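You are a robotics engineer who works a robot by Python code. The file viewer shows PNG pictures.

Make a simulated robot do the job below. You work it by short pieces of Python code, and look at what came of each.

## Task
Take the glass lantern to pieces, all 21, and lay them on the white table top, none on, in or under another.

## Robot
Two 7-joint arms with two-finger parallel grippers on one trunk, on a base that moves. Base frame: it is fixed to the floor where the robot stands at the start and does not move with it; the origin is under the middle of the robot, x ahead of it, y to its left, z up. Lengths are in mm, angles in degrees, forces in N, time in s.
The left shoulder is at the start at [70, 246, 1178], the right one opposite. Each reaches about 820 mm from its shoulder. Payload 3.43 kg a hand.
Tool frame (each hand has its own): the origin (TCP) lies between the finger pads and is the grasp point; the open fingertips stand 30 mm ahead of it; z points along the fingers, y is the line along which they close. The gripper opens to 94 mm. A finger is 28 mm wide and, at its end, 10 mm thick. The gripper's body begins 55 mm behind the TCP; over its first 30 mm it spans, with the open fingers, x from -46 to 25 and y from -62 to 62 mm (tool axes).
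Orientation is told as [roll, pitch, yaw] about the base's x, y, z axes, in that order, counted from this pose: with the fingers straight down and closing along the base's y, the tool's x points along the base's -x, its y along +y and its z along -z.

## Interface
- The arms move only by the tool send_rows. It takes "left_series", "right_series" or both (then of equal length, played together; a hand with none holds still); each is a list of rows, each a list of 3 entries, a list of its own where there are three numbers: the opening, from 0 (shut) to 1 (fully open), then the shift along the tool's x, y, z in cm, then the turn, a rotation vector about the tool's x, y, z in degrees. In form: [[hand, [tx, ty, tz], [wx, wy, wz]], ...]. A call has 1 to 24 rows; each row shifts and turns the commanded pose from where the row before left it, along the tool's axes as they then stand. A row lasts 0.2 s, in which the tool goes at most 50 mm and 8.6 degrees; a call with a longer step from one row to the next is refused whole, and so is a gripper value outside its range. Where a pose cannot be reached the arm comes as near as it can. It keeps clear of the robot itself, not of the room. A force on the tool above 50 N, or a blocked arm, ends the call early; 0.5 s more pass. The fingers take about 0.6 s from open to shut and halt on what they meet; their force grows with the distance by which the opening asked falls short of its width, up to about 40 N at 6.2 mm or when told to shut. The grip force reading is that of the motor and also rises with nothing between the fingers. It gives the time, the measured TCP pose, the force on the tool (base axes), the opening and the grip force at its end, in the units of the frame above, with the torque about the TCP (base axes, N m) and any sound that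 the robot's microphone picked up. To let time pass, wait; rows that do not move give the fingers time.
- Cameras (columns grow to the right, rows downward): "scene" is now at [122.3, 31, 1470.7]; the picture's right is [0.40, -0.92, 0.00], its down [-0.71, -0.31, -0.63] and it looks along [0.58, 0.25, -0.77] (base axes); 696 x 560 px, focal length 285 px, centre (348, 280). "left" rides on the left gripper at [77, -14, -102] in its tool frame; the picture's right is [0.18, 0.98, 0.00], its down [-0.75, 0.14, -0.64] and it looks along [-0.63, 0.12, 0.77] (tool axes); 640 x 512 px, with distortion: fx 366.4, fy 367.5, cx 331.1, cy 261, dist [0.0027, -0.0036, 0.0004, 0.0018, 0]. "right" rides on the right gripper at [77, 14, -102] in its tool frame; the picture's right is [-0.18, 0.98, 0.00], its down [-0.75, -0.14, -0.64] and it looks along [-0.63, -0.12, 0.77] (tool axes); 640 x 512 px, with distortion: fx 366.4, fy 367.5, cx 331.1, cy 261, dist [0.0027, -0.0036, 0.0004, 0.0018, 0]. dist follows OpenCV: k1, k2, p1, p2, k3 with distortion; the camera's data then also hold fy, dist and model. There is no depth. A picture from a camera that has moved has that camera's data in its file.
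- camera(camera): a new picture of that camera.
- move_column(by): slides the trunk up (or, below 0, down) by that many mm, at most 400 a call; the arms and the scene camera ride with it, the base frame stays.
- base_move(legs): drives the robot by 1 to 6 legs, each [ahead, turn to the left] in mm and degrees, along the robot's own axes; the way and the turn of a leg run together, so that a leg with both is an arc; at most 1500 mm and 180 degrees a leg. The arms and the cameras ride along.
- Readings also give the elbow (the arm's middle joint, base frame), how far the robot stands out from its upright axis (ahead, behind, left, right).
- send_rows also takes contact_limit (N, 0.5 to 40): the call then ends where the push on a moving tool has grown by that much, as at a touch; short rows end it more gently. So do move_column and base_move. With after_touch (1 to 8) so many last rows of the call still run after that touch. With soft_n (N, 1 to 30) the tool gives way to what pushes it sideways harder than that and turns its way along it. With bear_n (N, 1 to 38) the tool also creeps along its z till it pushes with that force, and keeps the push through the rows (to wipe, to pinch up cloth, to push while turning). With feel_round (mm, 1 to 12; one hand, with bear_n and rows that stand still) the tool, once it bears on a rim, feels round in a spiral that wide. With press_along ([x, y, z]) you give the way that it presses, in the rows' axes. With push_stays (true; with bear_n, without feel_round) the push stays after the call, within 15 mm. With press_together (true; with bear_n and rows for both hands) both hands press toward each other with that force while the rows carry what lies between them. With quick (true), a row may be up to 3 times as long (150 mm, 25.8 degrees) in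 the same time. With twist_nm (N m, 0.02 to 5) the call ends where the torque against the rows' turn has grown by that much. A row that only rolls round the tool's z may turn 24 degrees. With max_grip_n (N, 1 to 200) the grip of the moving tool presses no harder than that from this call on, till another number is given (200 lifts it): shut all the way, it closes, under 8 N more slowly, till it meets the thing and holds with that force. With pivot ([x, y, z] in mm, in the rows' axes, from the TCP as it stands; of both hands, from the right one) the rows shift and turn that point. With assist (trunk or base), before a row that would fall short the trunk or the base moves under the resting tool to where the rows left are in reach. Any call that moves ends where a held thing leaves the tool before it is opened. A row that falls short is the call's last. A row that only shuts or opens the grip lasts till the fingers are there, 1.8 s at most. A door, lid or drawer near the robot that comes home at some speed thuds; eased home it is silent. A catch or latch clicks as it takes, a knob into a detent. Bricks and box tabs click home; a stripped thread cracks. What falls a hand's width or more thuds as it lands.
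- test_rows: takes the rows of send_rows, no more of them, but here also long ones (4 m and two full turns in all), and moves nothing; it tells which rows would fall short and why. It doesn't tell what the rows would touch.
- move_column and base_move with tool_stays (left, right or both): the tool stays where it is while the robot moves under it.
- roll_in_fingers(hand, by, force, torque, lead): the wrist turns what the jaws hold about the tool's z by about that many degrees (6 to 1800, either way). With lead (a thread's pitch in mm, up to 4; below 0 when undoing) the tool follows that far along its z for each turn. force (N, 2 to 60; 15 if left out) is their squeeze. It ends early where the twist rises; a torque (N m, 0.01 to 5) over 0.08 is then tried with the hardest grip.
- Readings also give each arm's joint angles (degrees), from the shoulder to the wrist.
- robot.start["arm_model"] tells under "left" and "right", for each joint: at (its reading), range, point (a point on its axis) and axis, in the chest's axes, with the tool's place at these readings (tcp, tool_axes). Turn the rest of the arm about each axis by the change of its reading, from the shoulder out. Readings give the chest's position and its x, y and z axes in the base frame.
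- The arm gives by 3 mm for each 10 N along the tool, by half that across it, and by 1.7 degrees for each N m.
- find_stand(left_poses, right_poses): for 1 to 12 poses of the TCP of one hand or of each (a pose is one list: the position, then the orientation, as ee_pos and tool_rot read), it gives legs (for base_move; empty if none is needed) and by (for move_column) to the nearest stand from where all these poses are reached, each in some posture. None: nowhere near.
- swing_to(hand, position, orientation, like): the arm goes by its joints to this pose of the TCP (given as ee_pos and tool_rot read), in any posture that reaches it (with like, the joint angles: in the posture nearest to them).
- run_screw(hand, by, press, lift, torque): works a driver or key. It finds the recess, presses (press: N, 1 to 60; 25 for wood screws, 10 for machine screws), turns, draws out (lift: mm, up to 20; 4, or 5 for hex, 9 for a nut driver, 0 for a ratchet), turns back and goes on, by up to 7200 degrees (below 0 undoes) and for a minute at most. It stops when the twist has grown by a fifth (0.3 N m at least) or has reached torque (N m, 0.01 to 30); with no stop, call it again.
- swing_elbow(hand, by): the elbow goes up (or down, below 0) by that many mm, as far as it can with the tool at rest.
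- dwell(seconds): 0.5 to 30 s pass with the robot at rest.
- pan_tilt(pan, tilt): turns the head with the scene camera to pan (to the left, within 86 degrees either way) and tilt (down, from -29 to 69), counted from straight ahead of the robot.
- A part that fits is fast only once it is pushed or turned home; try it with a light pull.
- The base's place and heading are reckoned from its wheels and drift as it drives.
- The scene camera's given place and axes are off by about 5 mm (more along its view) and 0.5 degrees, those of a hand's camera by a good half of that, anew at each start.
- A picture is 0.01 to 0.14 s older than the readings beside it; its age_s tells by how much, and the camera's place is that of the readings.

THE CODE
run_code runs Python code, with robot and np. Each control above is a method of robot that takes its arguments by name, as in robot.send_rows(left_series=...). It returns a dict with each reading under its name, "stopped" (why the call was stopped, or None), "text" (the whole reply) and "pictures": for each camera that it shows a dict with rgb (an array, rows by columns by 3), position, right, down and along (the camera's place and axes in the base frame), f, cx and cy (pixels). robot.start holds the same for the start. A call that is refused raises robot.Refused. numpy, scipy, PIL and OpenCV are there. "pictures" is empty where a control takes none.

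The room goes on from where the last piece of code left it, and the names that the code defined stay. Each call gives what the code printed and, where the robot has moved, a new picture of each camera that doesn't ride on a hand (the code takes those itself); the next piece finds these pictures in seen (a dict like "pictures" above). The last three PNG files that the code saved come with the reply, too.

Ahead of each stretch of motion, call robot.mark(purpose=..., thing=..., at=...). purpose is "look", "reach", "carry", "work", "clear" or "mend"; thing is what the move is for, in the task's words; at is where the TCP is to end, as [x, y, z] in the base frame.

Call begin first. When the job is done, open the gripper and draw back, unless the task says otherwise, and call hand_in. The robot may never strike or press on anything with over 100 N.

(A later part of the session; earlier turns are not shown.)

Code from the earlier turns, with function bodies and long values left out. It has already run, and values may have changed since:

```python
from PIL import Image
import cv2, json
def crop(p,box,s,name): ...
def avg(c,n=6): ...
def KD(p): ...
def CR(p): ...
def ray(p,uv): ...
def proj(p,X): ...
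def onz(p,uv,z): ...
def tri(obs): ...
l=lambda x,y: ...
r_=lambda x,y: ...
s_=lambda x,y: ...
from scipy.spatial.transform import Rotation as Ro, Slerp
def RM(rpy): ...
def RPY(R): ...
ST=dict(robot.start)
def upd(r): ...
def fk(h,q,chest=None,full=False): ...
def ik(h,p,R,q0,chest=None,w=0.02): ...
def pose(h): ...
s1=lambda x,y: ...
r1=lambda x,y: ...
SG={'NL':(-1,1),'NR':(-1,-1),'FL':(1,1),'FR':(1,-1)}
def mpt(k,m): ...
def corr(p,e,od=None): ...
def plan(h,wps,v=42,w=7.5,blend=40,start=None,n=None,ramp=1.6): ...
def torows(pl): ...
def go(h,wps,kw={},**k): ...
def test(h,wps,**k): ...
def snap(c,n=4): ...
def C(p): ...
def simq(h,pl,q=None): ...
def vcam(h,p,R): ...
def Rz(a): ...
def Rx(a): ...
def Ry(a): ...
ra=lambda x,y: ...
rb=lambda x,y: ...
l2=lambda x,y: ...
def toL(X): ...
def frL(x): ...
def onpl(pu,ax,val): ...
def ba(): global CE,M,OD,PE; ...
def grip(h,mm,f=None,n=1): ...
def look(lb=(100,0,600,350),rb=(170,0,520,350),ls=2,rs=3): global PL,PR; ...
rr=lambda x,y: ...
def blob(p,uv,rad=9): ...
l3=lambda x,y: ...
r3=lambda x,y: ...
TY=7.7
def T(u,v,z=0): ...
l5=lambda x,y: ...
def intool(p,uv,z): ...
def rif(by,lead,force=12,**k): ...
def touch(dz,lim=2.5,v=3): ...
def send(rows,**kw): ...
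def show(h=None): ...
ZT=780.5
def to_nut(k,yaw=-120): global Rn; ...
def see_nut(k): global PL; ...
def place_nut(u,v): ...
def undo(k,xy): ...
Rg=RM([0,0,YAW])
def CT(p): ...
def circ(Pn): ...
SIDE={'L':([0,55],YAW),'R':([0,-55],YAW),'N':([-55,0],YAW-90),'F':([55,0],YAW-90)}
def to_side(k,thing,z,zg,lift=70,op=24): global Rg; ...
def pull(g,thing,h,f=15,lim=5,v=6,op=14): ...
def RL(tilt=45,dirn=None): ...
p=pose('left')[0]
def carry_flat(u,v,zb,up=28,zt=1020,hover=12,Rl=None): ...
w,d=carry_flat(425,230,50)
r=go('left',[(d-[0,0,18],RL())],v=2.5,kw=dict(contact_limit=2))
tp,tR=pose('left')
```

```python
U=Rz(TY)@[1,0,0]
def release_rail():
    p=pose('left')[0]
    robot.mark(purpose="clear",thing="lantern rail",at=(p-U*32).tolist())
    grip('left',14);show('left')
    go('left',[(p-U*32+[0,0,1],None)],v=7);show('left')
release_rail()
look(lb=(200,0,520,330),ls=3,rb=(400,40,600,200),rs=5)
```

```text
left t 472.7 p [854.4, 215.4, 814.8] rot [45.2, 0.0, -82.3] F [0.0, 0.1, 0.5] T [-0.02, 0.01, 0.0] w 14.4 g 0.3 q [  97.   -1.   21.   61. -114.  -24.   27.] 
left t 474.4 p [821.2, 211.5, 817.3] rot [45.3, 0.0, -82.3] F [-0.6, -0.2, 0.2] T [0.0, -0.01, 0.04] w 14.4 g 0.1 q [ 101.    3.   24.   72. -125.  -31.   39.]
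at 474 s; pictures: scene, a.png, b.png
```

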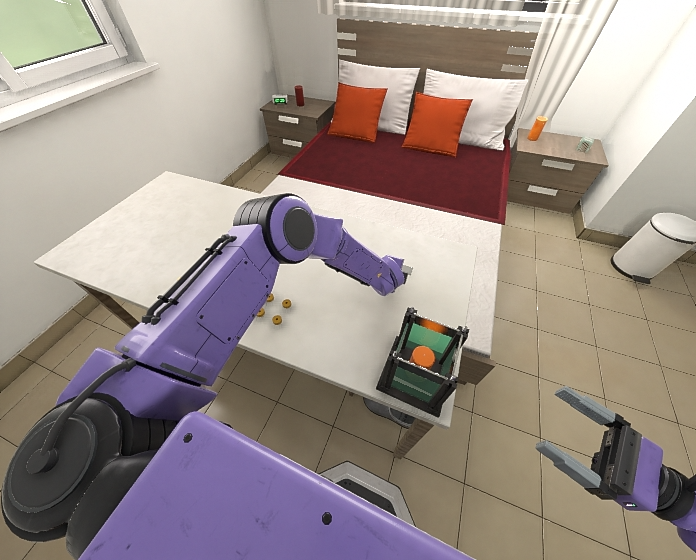

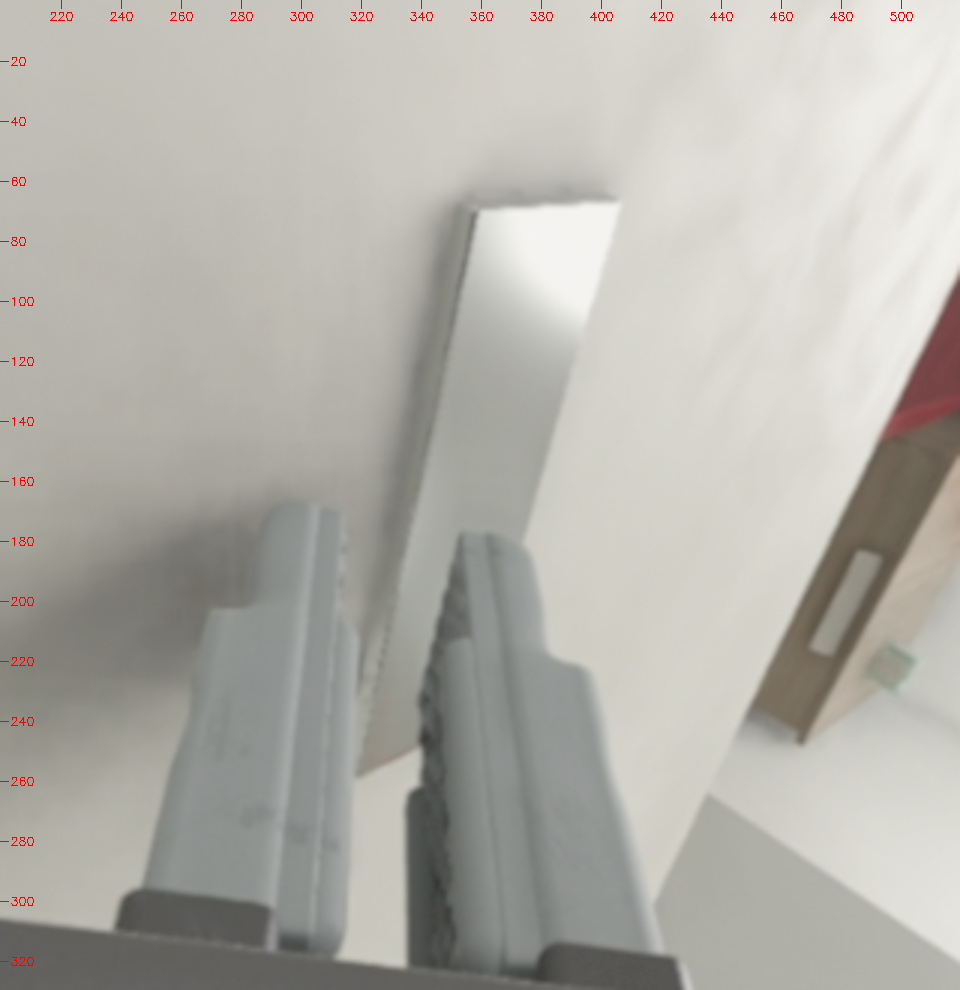

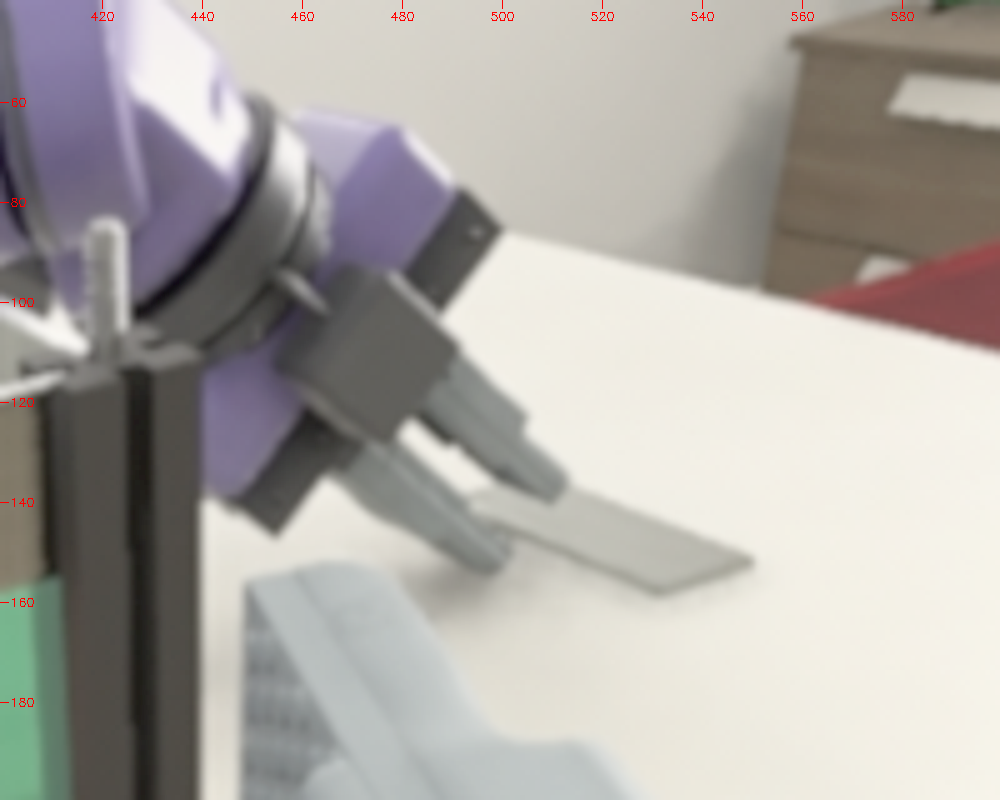

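```python
def boxpts(x,y,z,n=4): return np.array([[a,b,c] for a in np.linspace(*x,n) for b in np.linspace(*y,n) for c in np.linspace(*z,n)])
BODY=np.vstack([boxpts((-46,25),(-62,62),(-85,-55)),boxpts((-58,36),(-64,64),(-125,-85)),boxpts((60,110),(-40,10),(-135,-85)),boxpts((-55,55),(-55,55),(-250,-130))])
def fing(g): w=g*47; return np.vstack([boxpts((-14,14),(s*w,s*(w+10)),(0,30),3) for s in(1,-1)]+[boxpts((-15,15),(s*w,s*(w+18)),(-55,0),3) for s in(1,-1)])
def bdist(X,lo,hi):
    x=(X-[M[0],M[1],0])@Rz(M[2]);return np.linalg.norm(np.maximum(0,np.maximum(np.array(lo)-x,x-np.array(hi))),axis=1).min()
LANT=[((-68,-68,780),(68,68,945)),((-59,-59,780),(59,59,963))]
def clear(pl,held=None,obs=None):
    out=[]
    for p,R,g in pl:
        row=[]
        for Q in (BODY,fing(g))+((held,) if held is not None else ()):
            X=Q@R.T+p;row+=[min([bdist(X,*b) for b in (obs or LANT)]),X[:,2].min()-ZT]
        out.append(row)
    return np.array(out).T.round(0)
def side_path(k,z,lift=70,op=24):
    xy,yaw=SIDE[k];g=frL([xy[0],xy[1],z]);Rg=RM([0,0,yaw]);p,R=pose('left')
    Rm=Slerp([0,1],Ro.from_matrix([R,Rg]))(0.6).as_matrix()
    mid=np.array([(p[0]+g[0])/2+15,max((p[1]+g[1])/2,min(p[1]-30,230)),1015])
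    return [(p+[0,0,lift],None),(mid,Rm,op),([g[0],g[1]+5,1025],Rg),(g,Rg)],g,Rg
def to_side(k,thing,z,zg,lift=50,op=24):
    global Rg
    w,g,Rg=side_path(k,z,lift,op);c=clear(plan('left',w,v=46,w=8.2));print(c[[0,2]])
    assert c[0].min()>20
    robot.mark(purpose="reach",thing=thing,at=[g[0],g[1],zg])
    r=go('left',w,v=46,w=8.2);show('left');assert not r['stopped']
def overlay(k,z,name='a.png',box=(180,0,480,330),s=3):
    global PL
    PL=snap('left');crop(PL,box,s,name);a=np.array(Image.open(name));xy=SIDE[k][0]
    hx,hy=(48,2) if xy[0]==0 else (2,48)
    Q=[frL([xy[0]+i*hx,xy[1]+j*hy,z]) for i,j in((1,1),(1,-1),(-1,-1),(-1,1))]
    uv=((proj(CT(PL),Q)-box[:2]+.5)*s).round().astype(np.int32);cv2.polylines(a,[uv],True,(255,0,0),1);Image.fromarray(a).save(name)
to_side('F','lantern rail',986,959)
overlay('F',943)
```

```text
[[ 17.  17.  33.  48.  64.  76.  90.  97. 105. 112.  92.  78.]
 [147. 147. 142. 125. 112. 111.  94.  63.  36.  29.   7.   0.]]
Traceback (most recent call last):
  File "code48", line 32, in <module>
    to_side('F','lantern rail',986,959)
    ~~~~~~~^^^^^^^^^^^^^^^^^^^^^^^^^^^^
  File "code48", line 23, in to_side
    assert c[0].min()>20
           ^^^^^^^^^^^^^
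AssertionError
at 474 s; pictures: none, as the robot has not moved
```

```python
LANT=[((-68,-68,780),(68,68,945))]+[((a*55-4,b*55-4,780),(a*55+4,b*55+4,963)) for a,b in SG.values()]
def to_side(k,thing,z,zg,lift=60,op=24):
    global Rg
    w,g,Rg=side_path(k,z,lift,op);c=clear(plan('left',w,v=46,w=8.2));print(c[[0,2]])
    assert c[0].min()>=min(20,c[0][0]) and c[2].min()>6
    robot.mark(purpose="reach",thing=thing,at=[g[0],g[1],zg])
    r=go('left',w,v=46,w=8.2);show('left');assert not r['stopped']
to_side('F','lantern rail',986,959)
overlay('F',943)
```

```text
[[ 17.  17.  33.  50.  65.  76.  89.  97. 106. 114.  93.  80.]
 [147. 147. 144. 129. 114. 112.  95.  64.  36.  33.  25.  11.]]
left t 477.1 p [635.7, 44.7, 986.8] rot [-0.3, -0.4, -85.3] F [-0.9, -0.1, -0.3] T [0.01, -0.01, 0.01] w 22.3 g 0.0 q [128.   2.  47.  90. -25. -68. -13.]
at 477 s; pictures: scene, a.png
```

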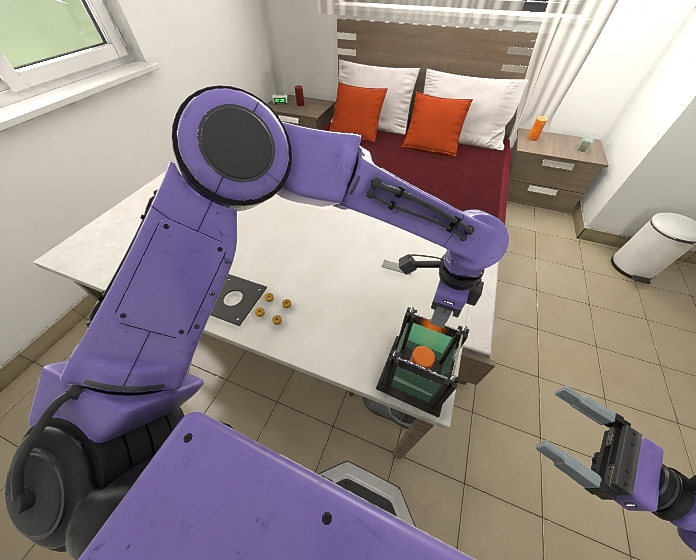

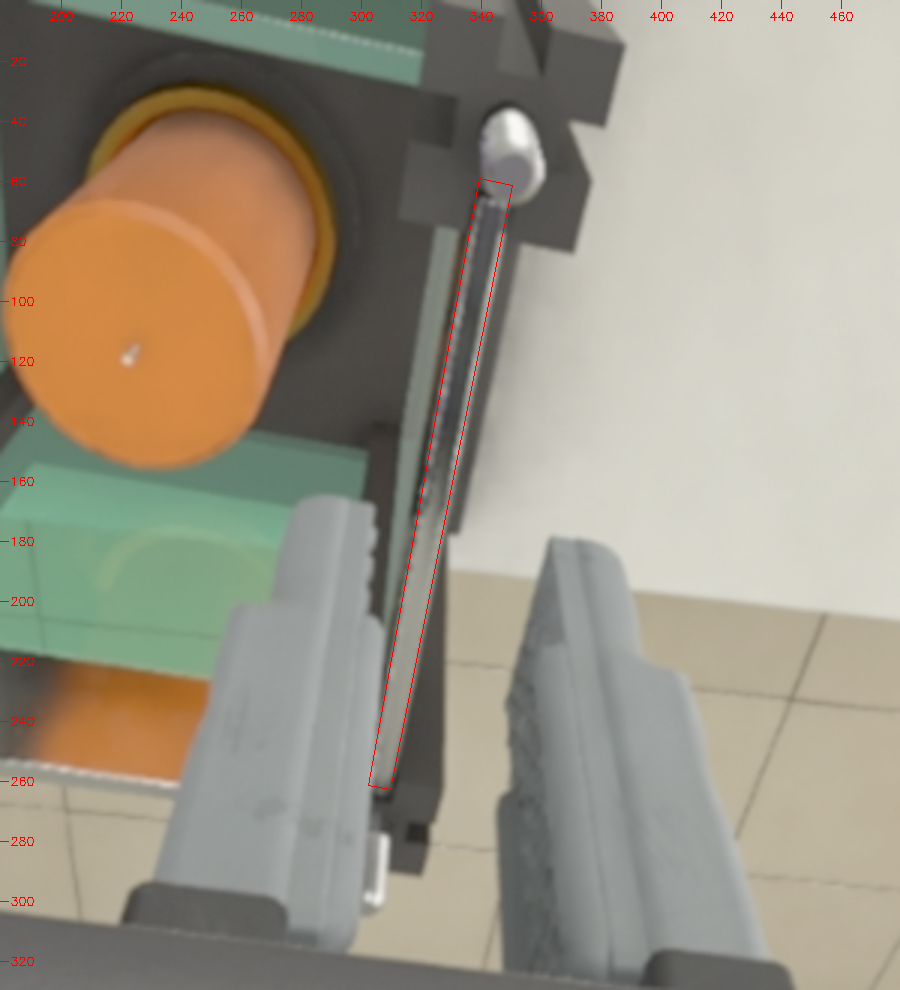

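```python
def lay_rail(u,v):
    assert 2<ST['left_width']<5 and not ST['stopped']
    w,d=carry_flat(u,v,49.5,hover=10)
    c=clear(plan('left',w,w=8.2),boxpts((-48,48),(-2,2),(16,50),6));print(c[[0,4]])
    assert c[0].min()>15 and c[4][2:].min()>5
    t=robot.test_rows(left_series=torows(plan('left',w,w=8.2))[:24])['text'];assert 'every row' in t,t
    robot.mark(purpose="carry",thing="lantern rail",at=(d-[0,0,11]).tolist())
    r=go('left',w,w=8.2);show('left');assert not r['stopped']
    p=pose('left')[0]
    r=go('left',[([p[0],p[1],d[2]-17],RL())],v=2.5,kw=dict(contact_limit=2));show('left')
    tp,tR=pose('left');e=tp+tR@[0,-2,49.5];print('edge',e)
    assert r['stopped'] and 776<e[2]<783.5
    release_rail()
    look(lb=(200,0,520,330),ls=2,rb=(350,40,600,200),rs=4)
pg=pull(frL([54.8,-0.8,959]),'lantern rail',40)
lay_rail(425,355)
```

```text
left t 478.3 p [630.2, 48.5, 958.5] rot [0.0, -0.3, -85.3] F [-0.6, 0.0, 0.3] T [-0.01, -0.02, -0.04] w 15.0 g 0.0 q [125.   2.  46.  92. -30. -64. -12.] 
left t 479.4 p [630.4, 48.8, 958.3] rot [0.2, -0.2, -85.6] F [0.3, 0.9, 0.9] T [-0.02, 0.01, -0.01] w 2.7 g 39.9 q [125.   2.  46.  92. -30. -64. -13.] 
left t 481.7 p [630.7, 47.8, 999.3] rot [0.0, 0.2, -85.7] F [0.1, -0.3, -0.4] T [0.02, 0.0, 0.01] w 3.3 g 12.9 q [129.   3.  48.  92. -25. -70. -12.] 
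[[ 93. 105. 117. 109.  98.  93.  98. 105. 109. 122. 140. 147. 143. 140.]
 [  1.   1.  20.  48.  74. 104. 134. 159. 186. 218. 250. 274. 277. 277.]]
left t 484.6 p [834.3, 338.4, 828.1] rot [44.9, -0.1, -82.0] F [-0.1, -0.6, -0.6] T [0.01, 0.01, 0.01] w 3.3 g 12.4 q [ 100.   21.   28.   70. -130.  -22.   21.] 
>> ["stopped in row 7 (left hand): the force on the tool changed by as much as was asked; the commanded pose now lies on the row's line, as far along as th"]
left t 486.5 p [837.7, 337.9, 818.1] rot [44.9, -0.1, -82.0] F [-0.1, 0.0, -0.1] T [0.01, 0.0, 0.0] w 3.3 g 12.4 q [  98.   20.   29.   67. -131.  -21.   21.] STOP
edge [870.9 342.5 781.6]
left t 487.1 p [837.3, 337.6, 817.8] rot [44.9, 0.0, -82.1] F [0.0, 0.0, 0.3] T [0.01, 0.0, 0.01] w 14.3 g 0.0 q [  98.   20.   29.   68. -131.  -21.   21.] 
left t 489.1 p [805.9, 332.5, 819.3] rot [44.9, 0.0, -82.1] F [0.0, 1.1, 0.6] T [-0.02, -0.01, -0.02] w 14.3 g 0.0 q [ 100.   27.   32.   78. -138.  -29.   27.]
at 489 s; pictures: scene, a.png, b.png
```

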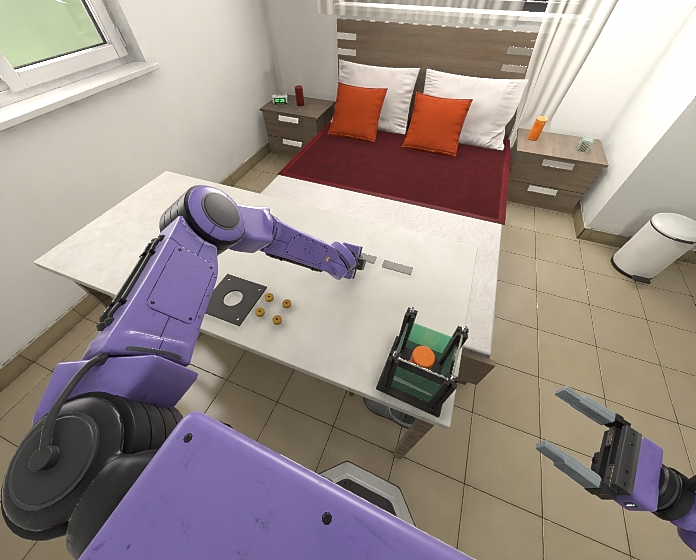

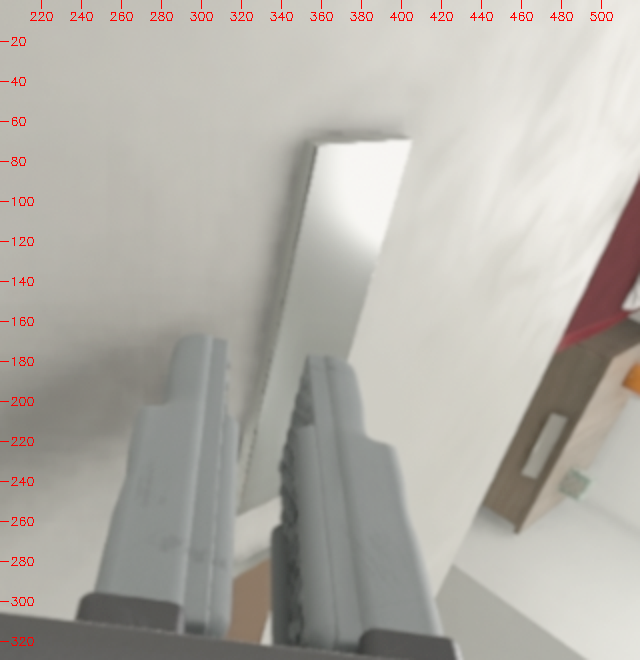

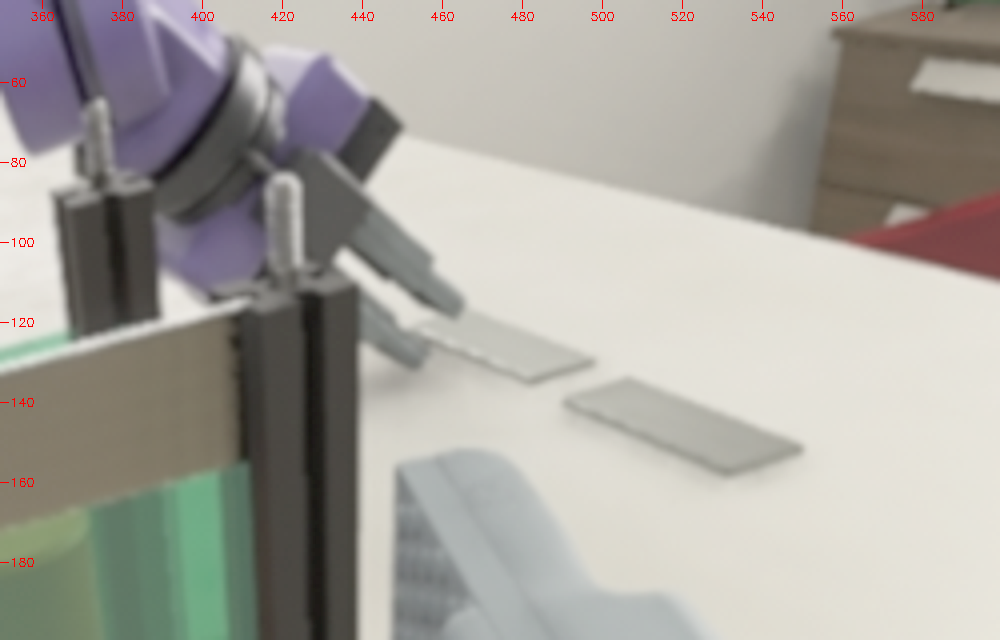

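```python
to_side('N','lantern rail',986,959)
overlay('N',943)
```

```text
[[137. 138. 139. 126. 111. 105. 104. 105. 108. 103. 103. 110. 114.  93.  80.]
 [224. 224. 221. 197. 169. 149. 128. 103.  73.  48.  33.  36.  33.  24.  11.]]
left t 492.4 p [519.6, 38.1, 983.3] rot [0.3, -0.2, -85.7] F [-0.4, 0.0, -0.9] T [0.01, 0.03, -0.03] w 23.5 g 0.0 q [141.   3.  49. 115. -29. -55.  -3.]
at 492 s; pictures: scene, a.png
```

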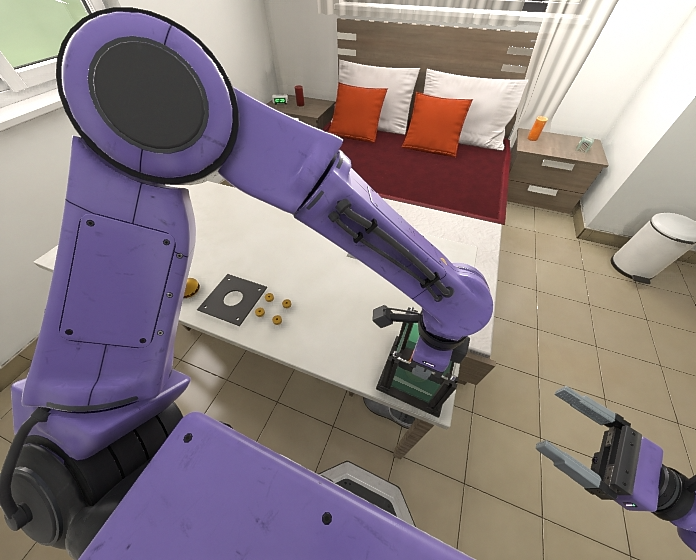

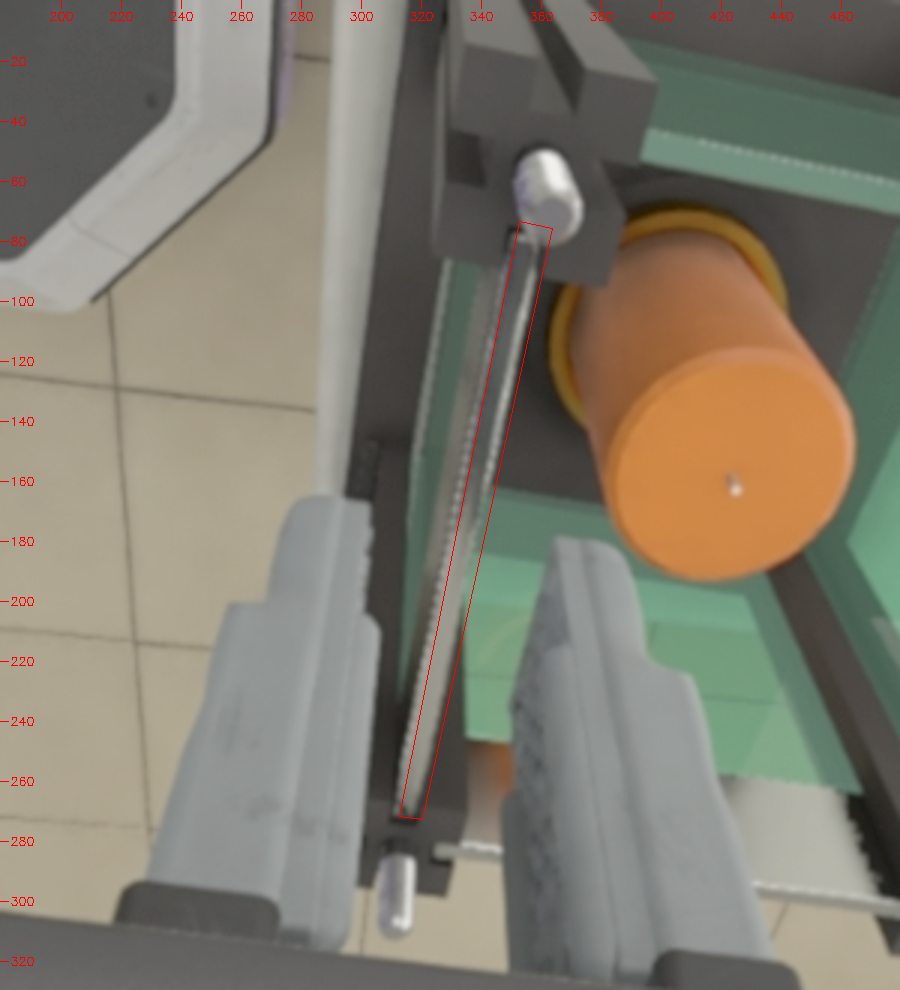

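```python
def pull(g,thing,h,f=20,lim=5,v=6,op=14,shut=1.0):
    go('left',[(g,Rg,op)],v=12);show('left')
    grip('left',shut,f);show('left')
    assert ST['left_grip_force']>7
    pg=pose('left')[0]
    robot.mark(purpose="carry",thing=thing,at=(pg+[0,0,h]).tolist())
    r=go('left',[(pg+[0,0,h],None)],kw=dict(contact_limit=lim),v=v);show('left')
    return pg
pg=pull(frL([-56,-0.8,959]),'lantern rail',40)
lay_rail(425,480)
```

```text
left t 493.6 p [521.6, 39.4, 961.4] rot [-0.1, 0.3, -85.6] F [0.4, 1.2, 1.1] T [0.0, -0.01, 0.04] w 14.4 g 0.1 q [138.   0.  47. 114. -31. -52.  -4.] 
left t 494.3 p [521.8, 39.1, 961.3] rot [-0.1, 0.3, -85.6] F [1.0, -0.1, -0.4] T [-0.04, -0.01, 0.02] w 2.8 g 38.9 q [138.   0.  47. 114. -31. -52.  -4.] 
left t 496.7 p [523.8, 38.9, 1000.7] rot [-0.1, 0.3, -85.5] F [-0.9, -0.3, 0.1] T [-0.02, 0.0, -0.01] w 3.0 g 21.3 q [142.   4.  50. 114. -26. -58.  -4.] 
[[ 94. 106. 119. 113. 106. 103. 112. 120. 131. 146. 159. 175. 198. 222. 250. 267. 266. 264.]
 [  1.   2.  21.  31.  28.  16.  46.  82. 121. 155. 186. 220. 256. 292. 328. 355. 359. 359.]]
left t 500.9 p [820.6, 460.8, 820.8] rot [45.2, -0.1, -82.1] F [0.1, -0.2, -0.4] T [0.01, 0.01, 0.01] w 3.0 g 21.0 q [  95.   36.   34.   63. -125.  -11.   -6.] 
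>> ["stopped in row 6 (left hand): the force on the tool changed by as much as was asked; the commanded pose now lies on the row's line, as far along as th"]
left t 503.1 p [819.1, 459.9, 817.5] rot [45.2, 0.0, -82.1] F [0.4, -0.8, 0.0] T [0.06, -0.01, 0.0] w 3.0 g 21.2 q [  94.   36.   35.   62. -126.  -11.   -5.] STOP
edge [852.5 464.5 781.2]
left t 503.9 p [819.5, 461.3, 815.1] rot [44.6, -0.2, -82.1] F [-0.4, 0.3, -1.3] T [-0.04, -0.02, -0.01] w 14.0 g 0.1 q [  95.   35.   33.   62. -124.  -10.   -6.] 
left t 505.9 p [789.2, 454.8, 818.5] rot [44.6, -0.2, -82.1] F [-0.6, -0.6, 0.2] T [0.01, -0.02, -0.03] w 14.0 g 0.0 q [  95.   45.   42.   74. -135.  -19.   -1.]
at 506 s; pictures: scene, a.png, b.png
```

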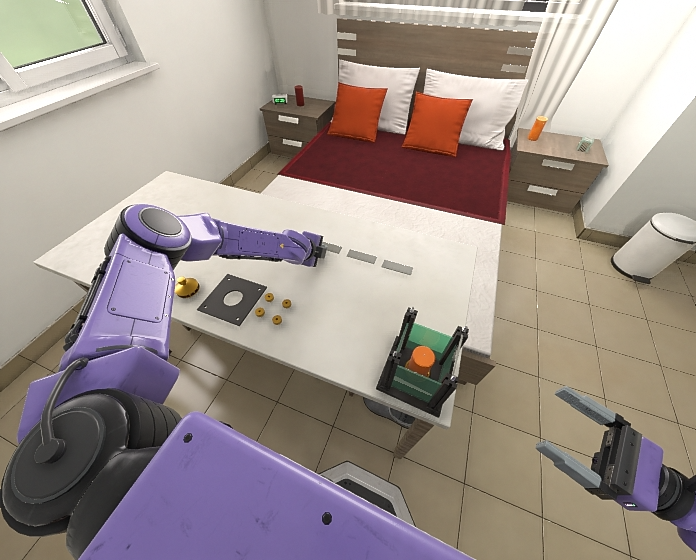

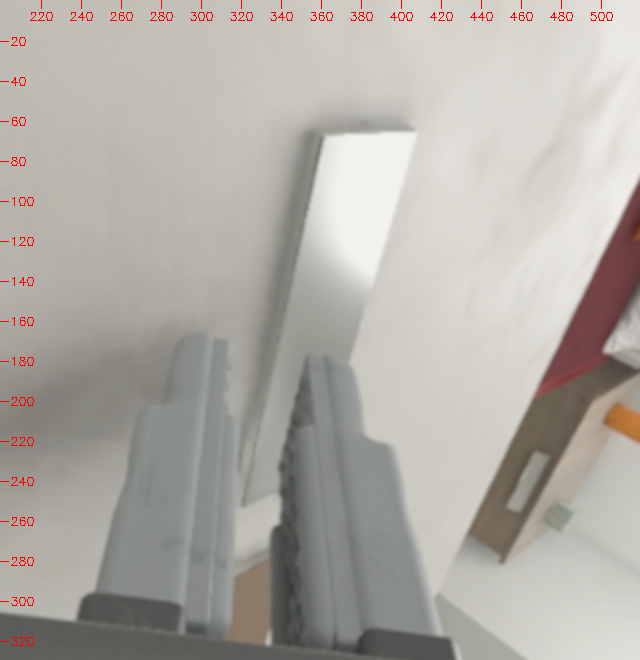

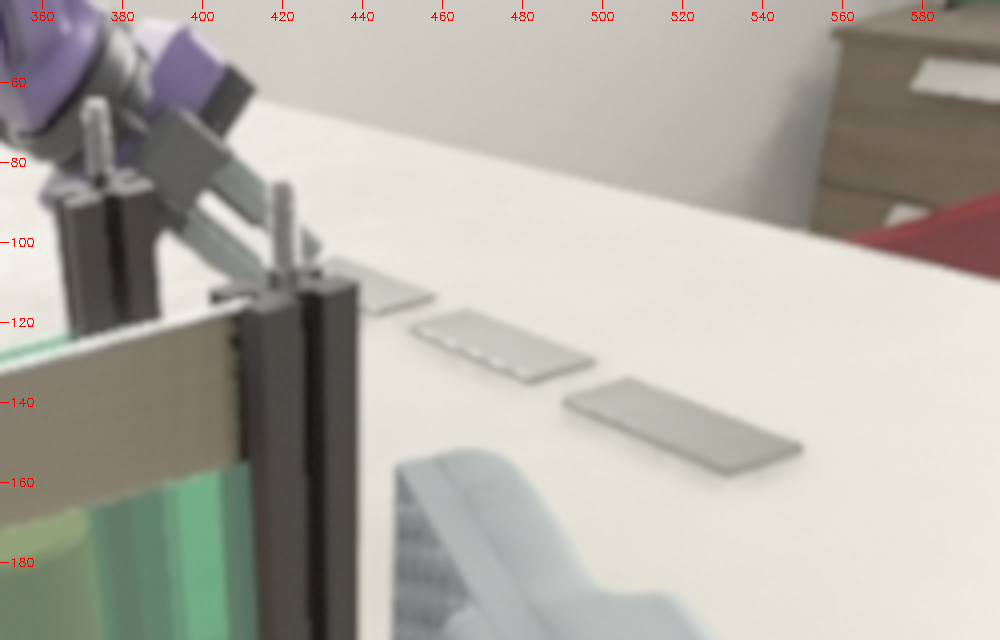

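```python
to_side('R','lantern rail',987,959)
overlay('R',943)
```

```text
[[260. 261. 258. 223. 187. 160. 141. 130. 121. 110.  97.  92. 104. 110. 112. 115.  94.  81.]
 [331. 331. 326. 294. 258. 225. 196. 171. 150. 126.  95.  57.  24.  28.  40.  39.  25.  12.]]
left t 510.4 p [579.5, -12.5, 986.3] rot [0.0, -0.1, 4.2] F [0.8, -0.3, 0.2] T [-0.01, 0.0, 0.0] w 23.8 g 0.0 q [129.  -3.  54.  96. -28. -67.  88.]
at 510 s; pictures: scene, a.png
```

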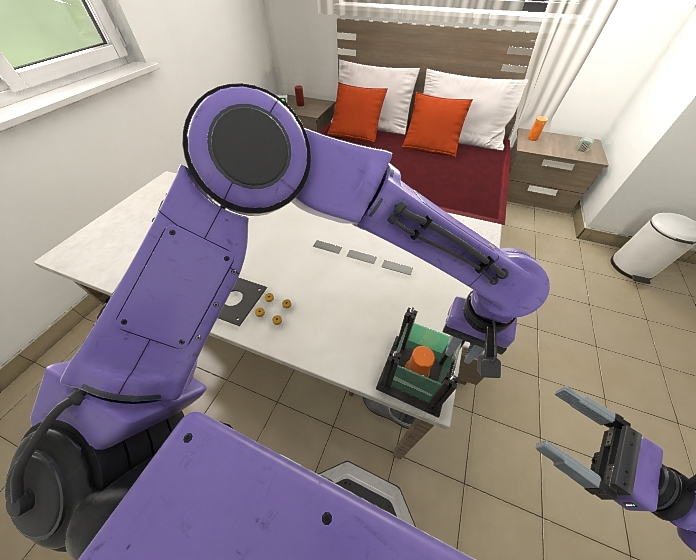

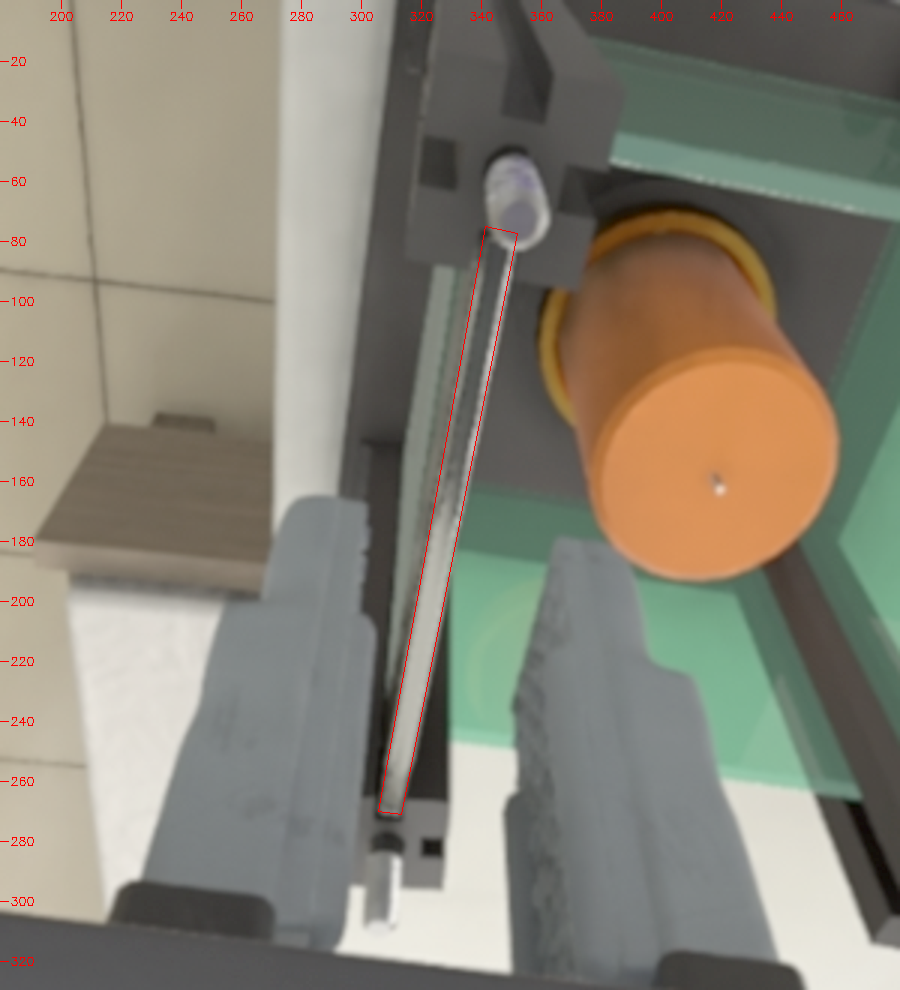

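```python
pg=pull(frL([0,-55,959]),'lantern rail',40,f=200,shut=2.0)
for (u,v,dd) in [(425,605,0),(410,625,25),(245,770,90)]:
    Rl=RL(45,TY+dd);w,d=carry_flat(u,v,49.5,hover=14,Rl=Rl,zt=1030,up=33)
    test('left',w,w=8.2);print(simq('left',plan('left',w+[(d-[0,0,14],None),(d-[0,0,14]-Rz(TY+dd)@[32,0,0],None)]))[-6:,:8]);print(clear(plan('left',w,w=8.2),boxpts((-48,48),(-2,2),(16,50),6))[4])
```

```text
left t 511.5 p [581.0, -11.0, 960.3] rot [0.2, 0.0, 4.7] F [0.5, 0.1, 0.6] T [0.02, 0.0, -0.01] w 14.8 g 0.0 q [127.  -5.  52.  95. -30. -63.  88.] 
left t 512.0 p [581.2, -11.2, 960.2] rot [0.2, -0.1, 4.8] F [0.5, -0.4, 0.0] T [-0.02, -0.02, -0.01] w 3.5 g 7.3 q [127.  -5.  52.  95. -30. -63.  88.] 
left t 514.5 p [581.8, -12.5, 999.6] rot [0.2, 0.0, 4.8] F [-0.5, 0.0, -0.7] T [-0.03, -0.02, 0.02] w 3.5 g 7.1 q [130.  -3.  54.  95. -26. -69.  88.] 
20 every row is in reach
[[110.7  53.4  38.9  77.  -91.8 -28.1 -34.9   0. ]
 [101.1  53.9  46.9  66.6 -80.2 -23.2 -58.9   0. ]
 [ 87.1  52.6  61.2  54.3 -66.3 -22.3 -84.4   0. ]
 [ 77.7  49.1  68.7  46.2 -60.1 -20.5 -95.4   0. ]
 [ 77.7  51.6  64.9  51.3 -63.5 -15.6 -92.7   0. ]
 [ 81.3  54.   59.2  56.5 -68.1 -12.7 -87.    0. ]]
[  3.   3.  25.  34.  21.  32.  67. 105. 144. 179. 209. 237. 265. 296. 329. 362. 396. 430. 457. 461. 461.]
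20 every row is in reach
[[ 115.1   45.2   30.7   79.6 -101.1  -42.8    8.     0. ]
 [ 109.9   44.9   30.7   71.7 -103.7  -34.6    0.7    0. ]
 [ 102.7   43.    30.9   62.5 -104.9  -26.3   -4.7    0. ]
 [  95.1   40.1   31.7   55.9 -108.1  -21.9   -2.2    0. ]
 [  93.4   42.9   35.1   60.7 -120.9  -24.6    9.     0. ]
 [  94.5   45.5   36.3   65.5 -125.9  -27.5   13.3    0. ]]
[  3.   3.  26.  35.  20.  33.  69. 107. 147. 185. 218. 248. 278. 310. 343. 378. 412. 446. 473. 477. 477.]
21 every row is in reach
[[121.5  41.3  14.4  78.1 -70.8 -74.9  52.4   0. ]
 [115.3  41.6  14.9  69.9 -72.7 -71.5  48.3   0. ]
 [106.8  40.8  16.3  60.2 -73.2 -67.3  44.4   0. ]
 [ 97.7  38.6  18.1  52.9 -72.6 -63.5  43.4   0. ]
 [ 94.8  36.2  18.4  52.6 -72.5 -63.1  46.5   0. ]
 [ 96.   35.5  17.9  55.  -72.7 -64.   49.    0. ]]
[  3.   3.  29.  37.  19.  47.  85. 126. 167. 207. 246. 283. 319. 356. 394. 432. 471. 510. 549. 581. 586. 586.]
at 514 s; pictures: scene
```

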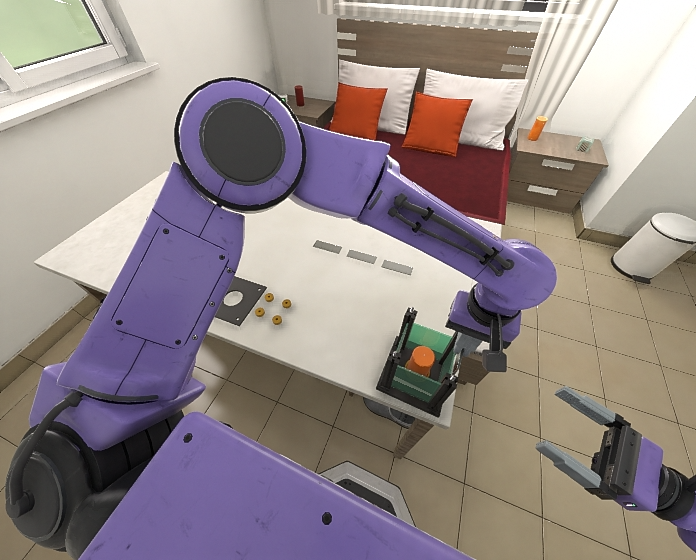

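```python
def lay_rail(u,v,dd=0):
    global U
    Rl=RL(45,TY+dd);U=Rz(TY+dd)@[1,0,0]
    assert 2<ST['left_width']<5 and not ST['stopped']
    w,d=carry_flat(u,v,49.5,hover=14,Rl=Rl,zt=1030,up=33)
    robot.mark(purpose="carry",thing="lantern rail",at=(d-[0,0,14]).tolist())
    r=go('left',w,w=8.2);show('left');assert not r['stopped']
    p=pose('left')[0]
    r=go('left',[([p[0],p[1],d[2]-21],Rl)],v=2.5,kw=dict(contact_limit=2));show('left')
    tp,tR=pose('left');e=tp+tR@[0,-2,49.5];print('edge',e)
    assert r['stopped'] and 776<e[2]<784.5
    release_rail()
    look(lb=(200,0,520,330),ls=2,rb=(250,40,500,200),rs=4)
lay_rail(245,775,90)
```

```text
left t 519.3 p [641.7, 701.0, 831.3] rot [44.9, 0.0, 7.6] F [-0.8, -0.2, -1.0] T [-0.01, 0.0, 0.0] w 3.5 g 7.0 q [ 96.  39.  19.  50. -72. -63.  42.] 
>> ["stopped in row 9 (left hand): the force on the tool changed by as much as was asked; the commanded pose now lies on the row's line, as far along as th"]
left t 521.6 p [642.1, 703.0, 814.7] rot [44.9, -0.1, 7.6] F [0.3, 0.6, 0.1] T [-0.01, 0.01, -0.01] w 3.5 g 7.2 q [ 92.  38.  20.  47. -71. -61.  41.] STOP
edge [637.7 736.2 778.2]
left t 522.1 p [642.1, 703.1, 814.5] rot [44.9, -0.1, 7.6] F [-0.5, 0.3, -0.5] T [-0.02, 0.02, 0.0] w 13.4 g 0.2 q [ 92.  37.  20.  47. -71. -61.  41.] 
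left t 523.8 p [647.2, 668.1, 816.7] rot [44.9, -0.1, 7.6] F [0.2, 0.4, 0.4] T [-0.01, 0.03, 0.0] w 13.4 g 0.1 q [ 96.  36.  17.  54. -72. -63.  48.]
at 524 s; pictures: scene, a.png, b.png
```

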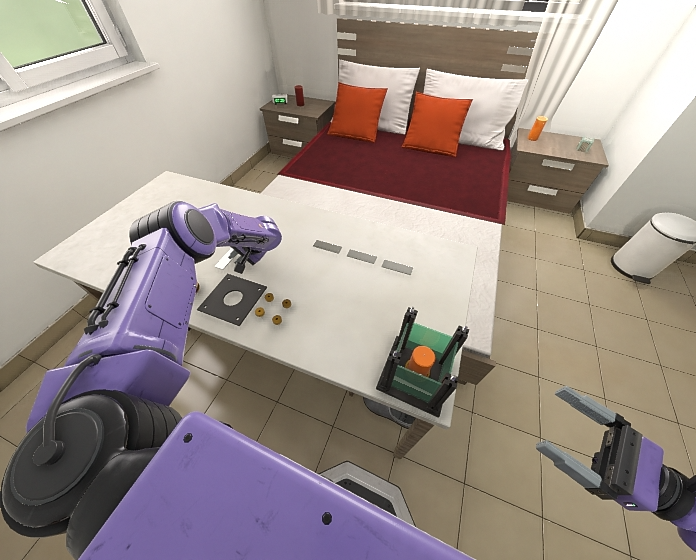

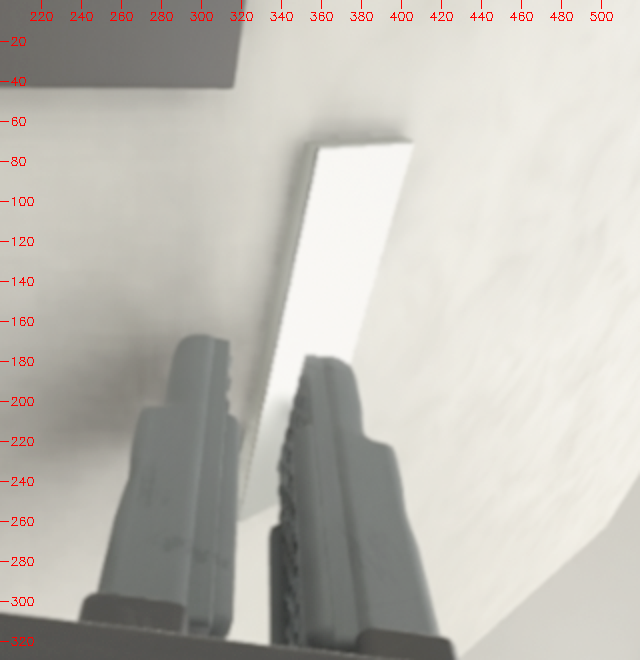

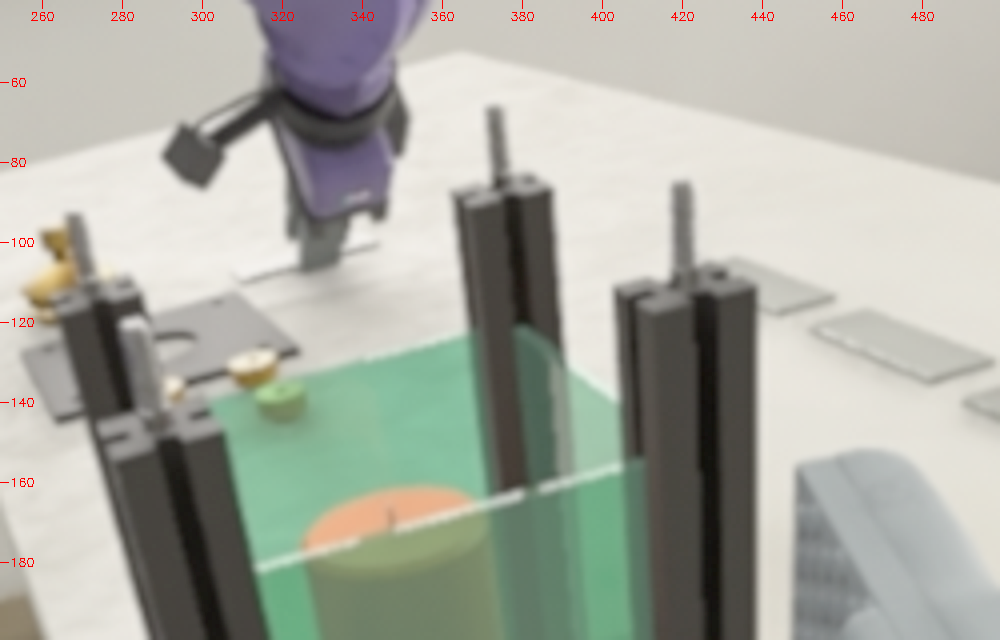

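```python
LANT=[((-58,-58,780),(58,58,910))]+[((a*55-11,b*55-11,780),(a*55+11,b*55+11,944)) for a,b in SG.values()]+[((a*55-4,b*55-4,780),(a*55+4,b*55+4,963)) for a,b in SG.values()]
to_side('L','glass pane',955,923)
overlay('L',909)
PR=snap('right');crop(PR,(250,20,450,200),5,'b.png')
```

```text
[[335. 336. 337. 323. 307. 296. 288. 269. 248. 225. 194. 163. 136. 117. 109. 114.  99.  63.  50.]
 [497. 497. 492. 460. 422. 385. 350. 316. 286. 257. 221. 182. 144. 107.  69.  44.  38.  29.  15.]]
left t 527.8 p [574.0, 98.8, 953.0] rot [0.4, 0.0, 4.9] F [0.0, 0.5, -0.5] T [0.01, 0.03, -0.01] w 22.8 g 0.1 q [131.  12.  44. 110. -39. -59.  83.]
at 528 s; pictures: scene, a.png, b.png
```

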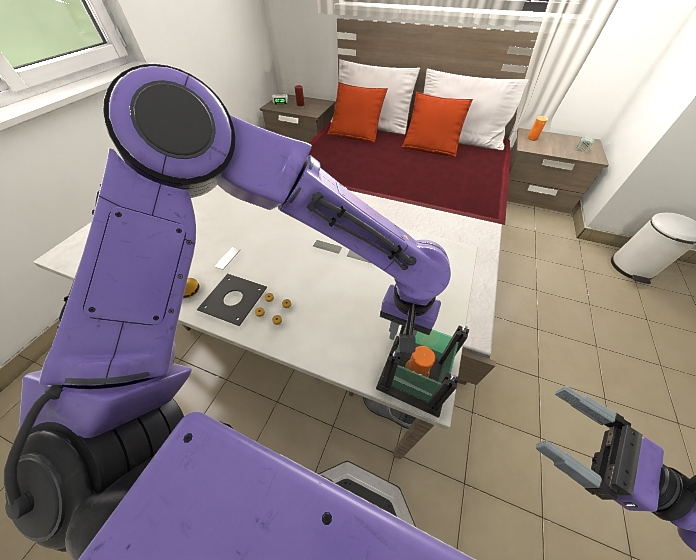

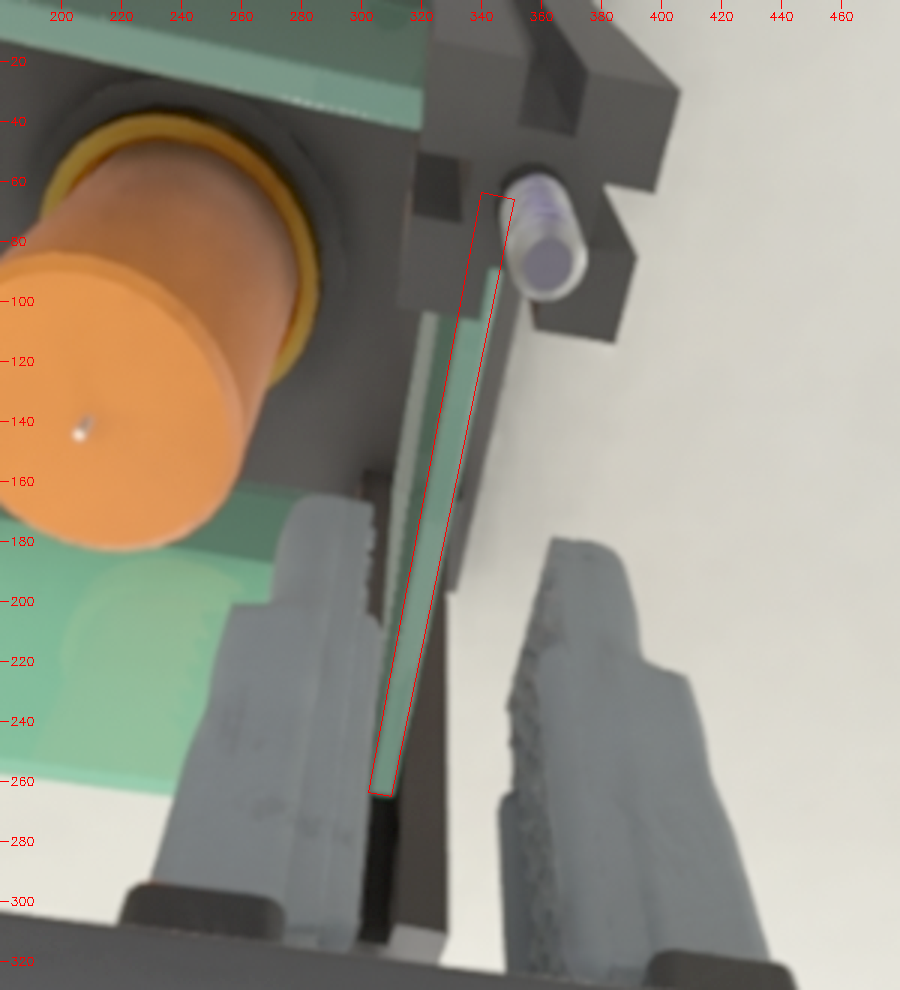

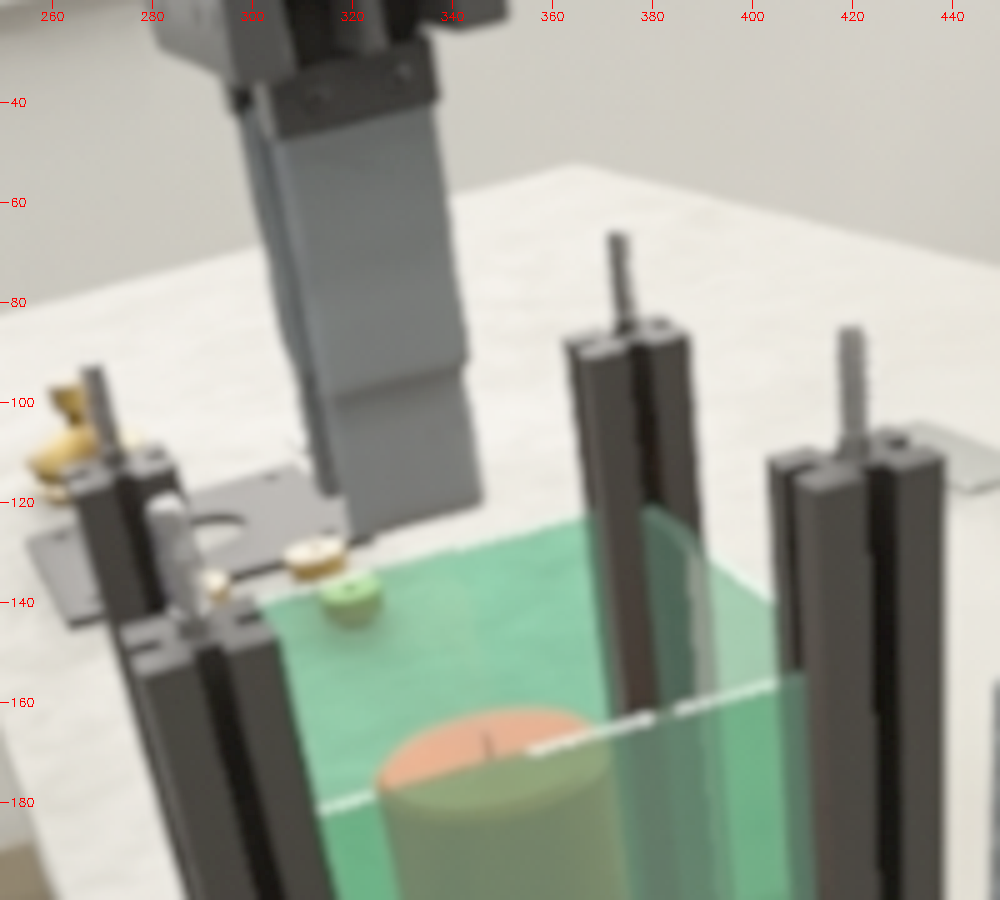

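```python
pg=pull(frL([0,55,923]),'glass pane',60,f=200,shut=0.7,lim=3.5,v=5)
look(lb=(100,0,560,350),rb=(250,20,460,320),rs=3)
```

```text
left t 529.2 p [572.3, 93.4, 924.9] rot [-0.2, 0.2, 4.3] F [-0.4, -0.1, 0.7] T [0.02, 0.01, 0.01] w 14.5 g 0.0 q [127.  10.  43. 109. -43. -55.  83.] 
left t 529.7 p [573.7, 94.5, 924.1] rot [-0.1, 0.0, 4.4] F [-0.6, 3.1, 0.5] T [0.04, -0.01, 0.09] w 3.4 g 39.8 q [127.  10.  43. 109. -43. -55.  83.] 
left t 532.9 p [572.4, 94.5, 984.3] rot [-0.1, 0.2, 4.3] F [0.3, 0.5, -1.9] T [0.08, 0.02, 0.02] w 3.3 g 39.4 q [134.  14.  47. 110. -35. -63.  82.]
at 533 s; pictures: scene, a.png, b.png
```

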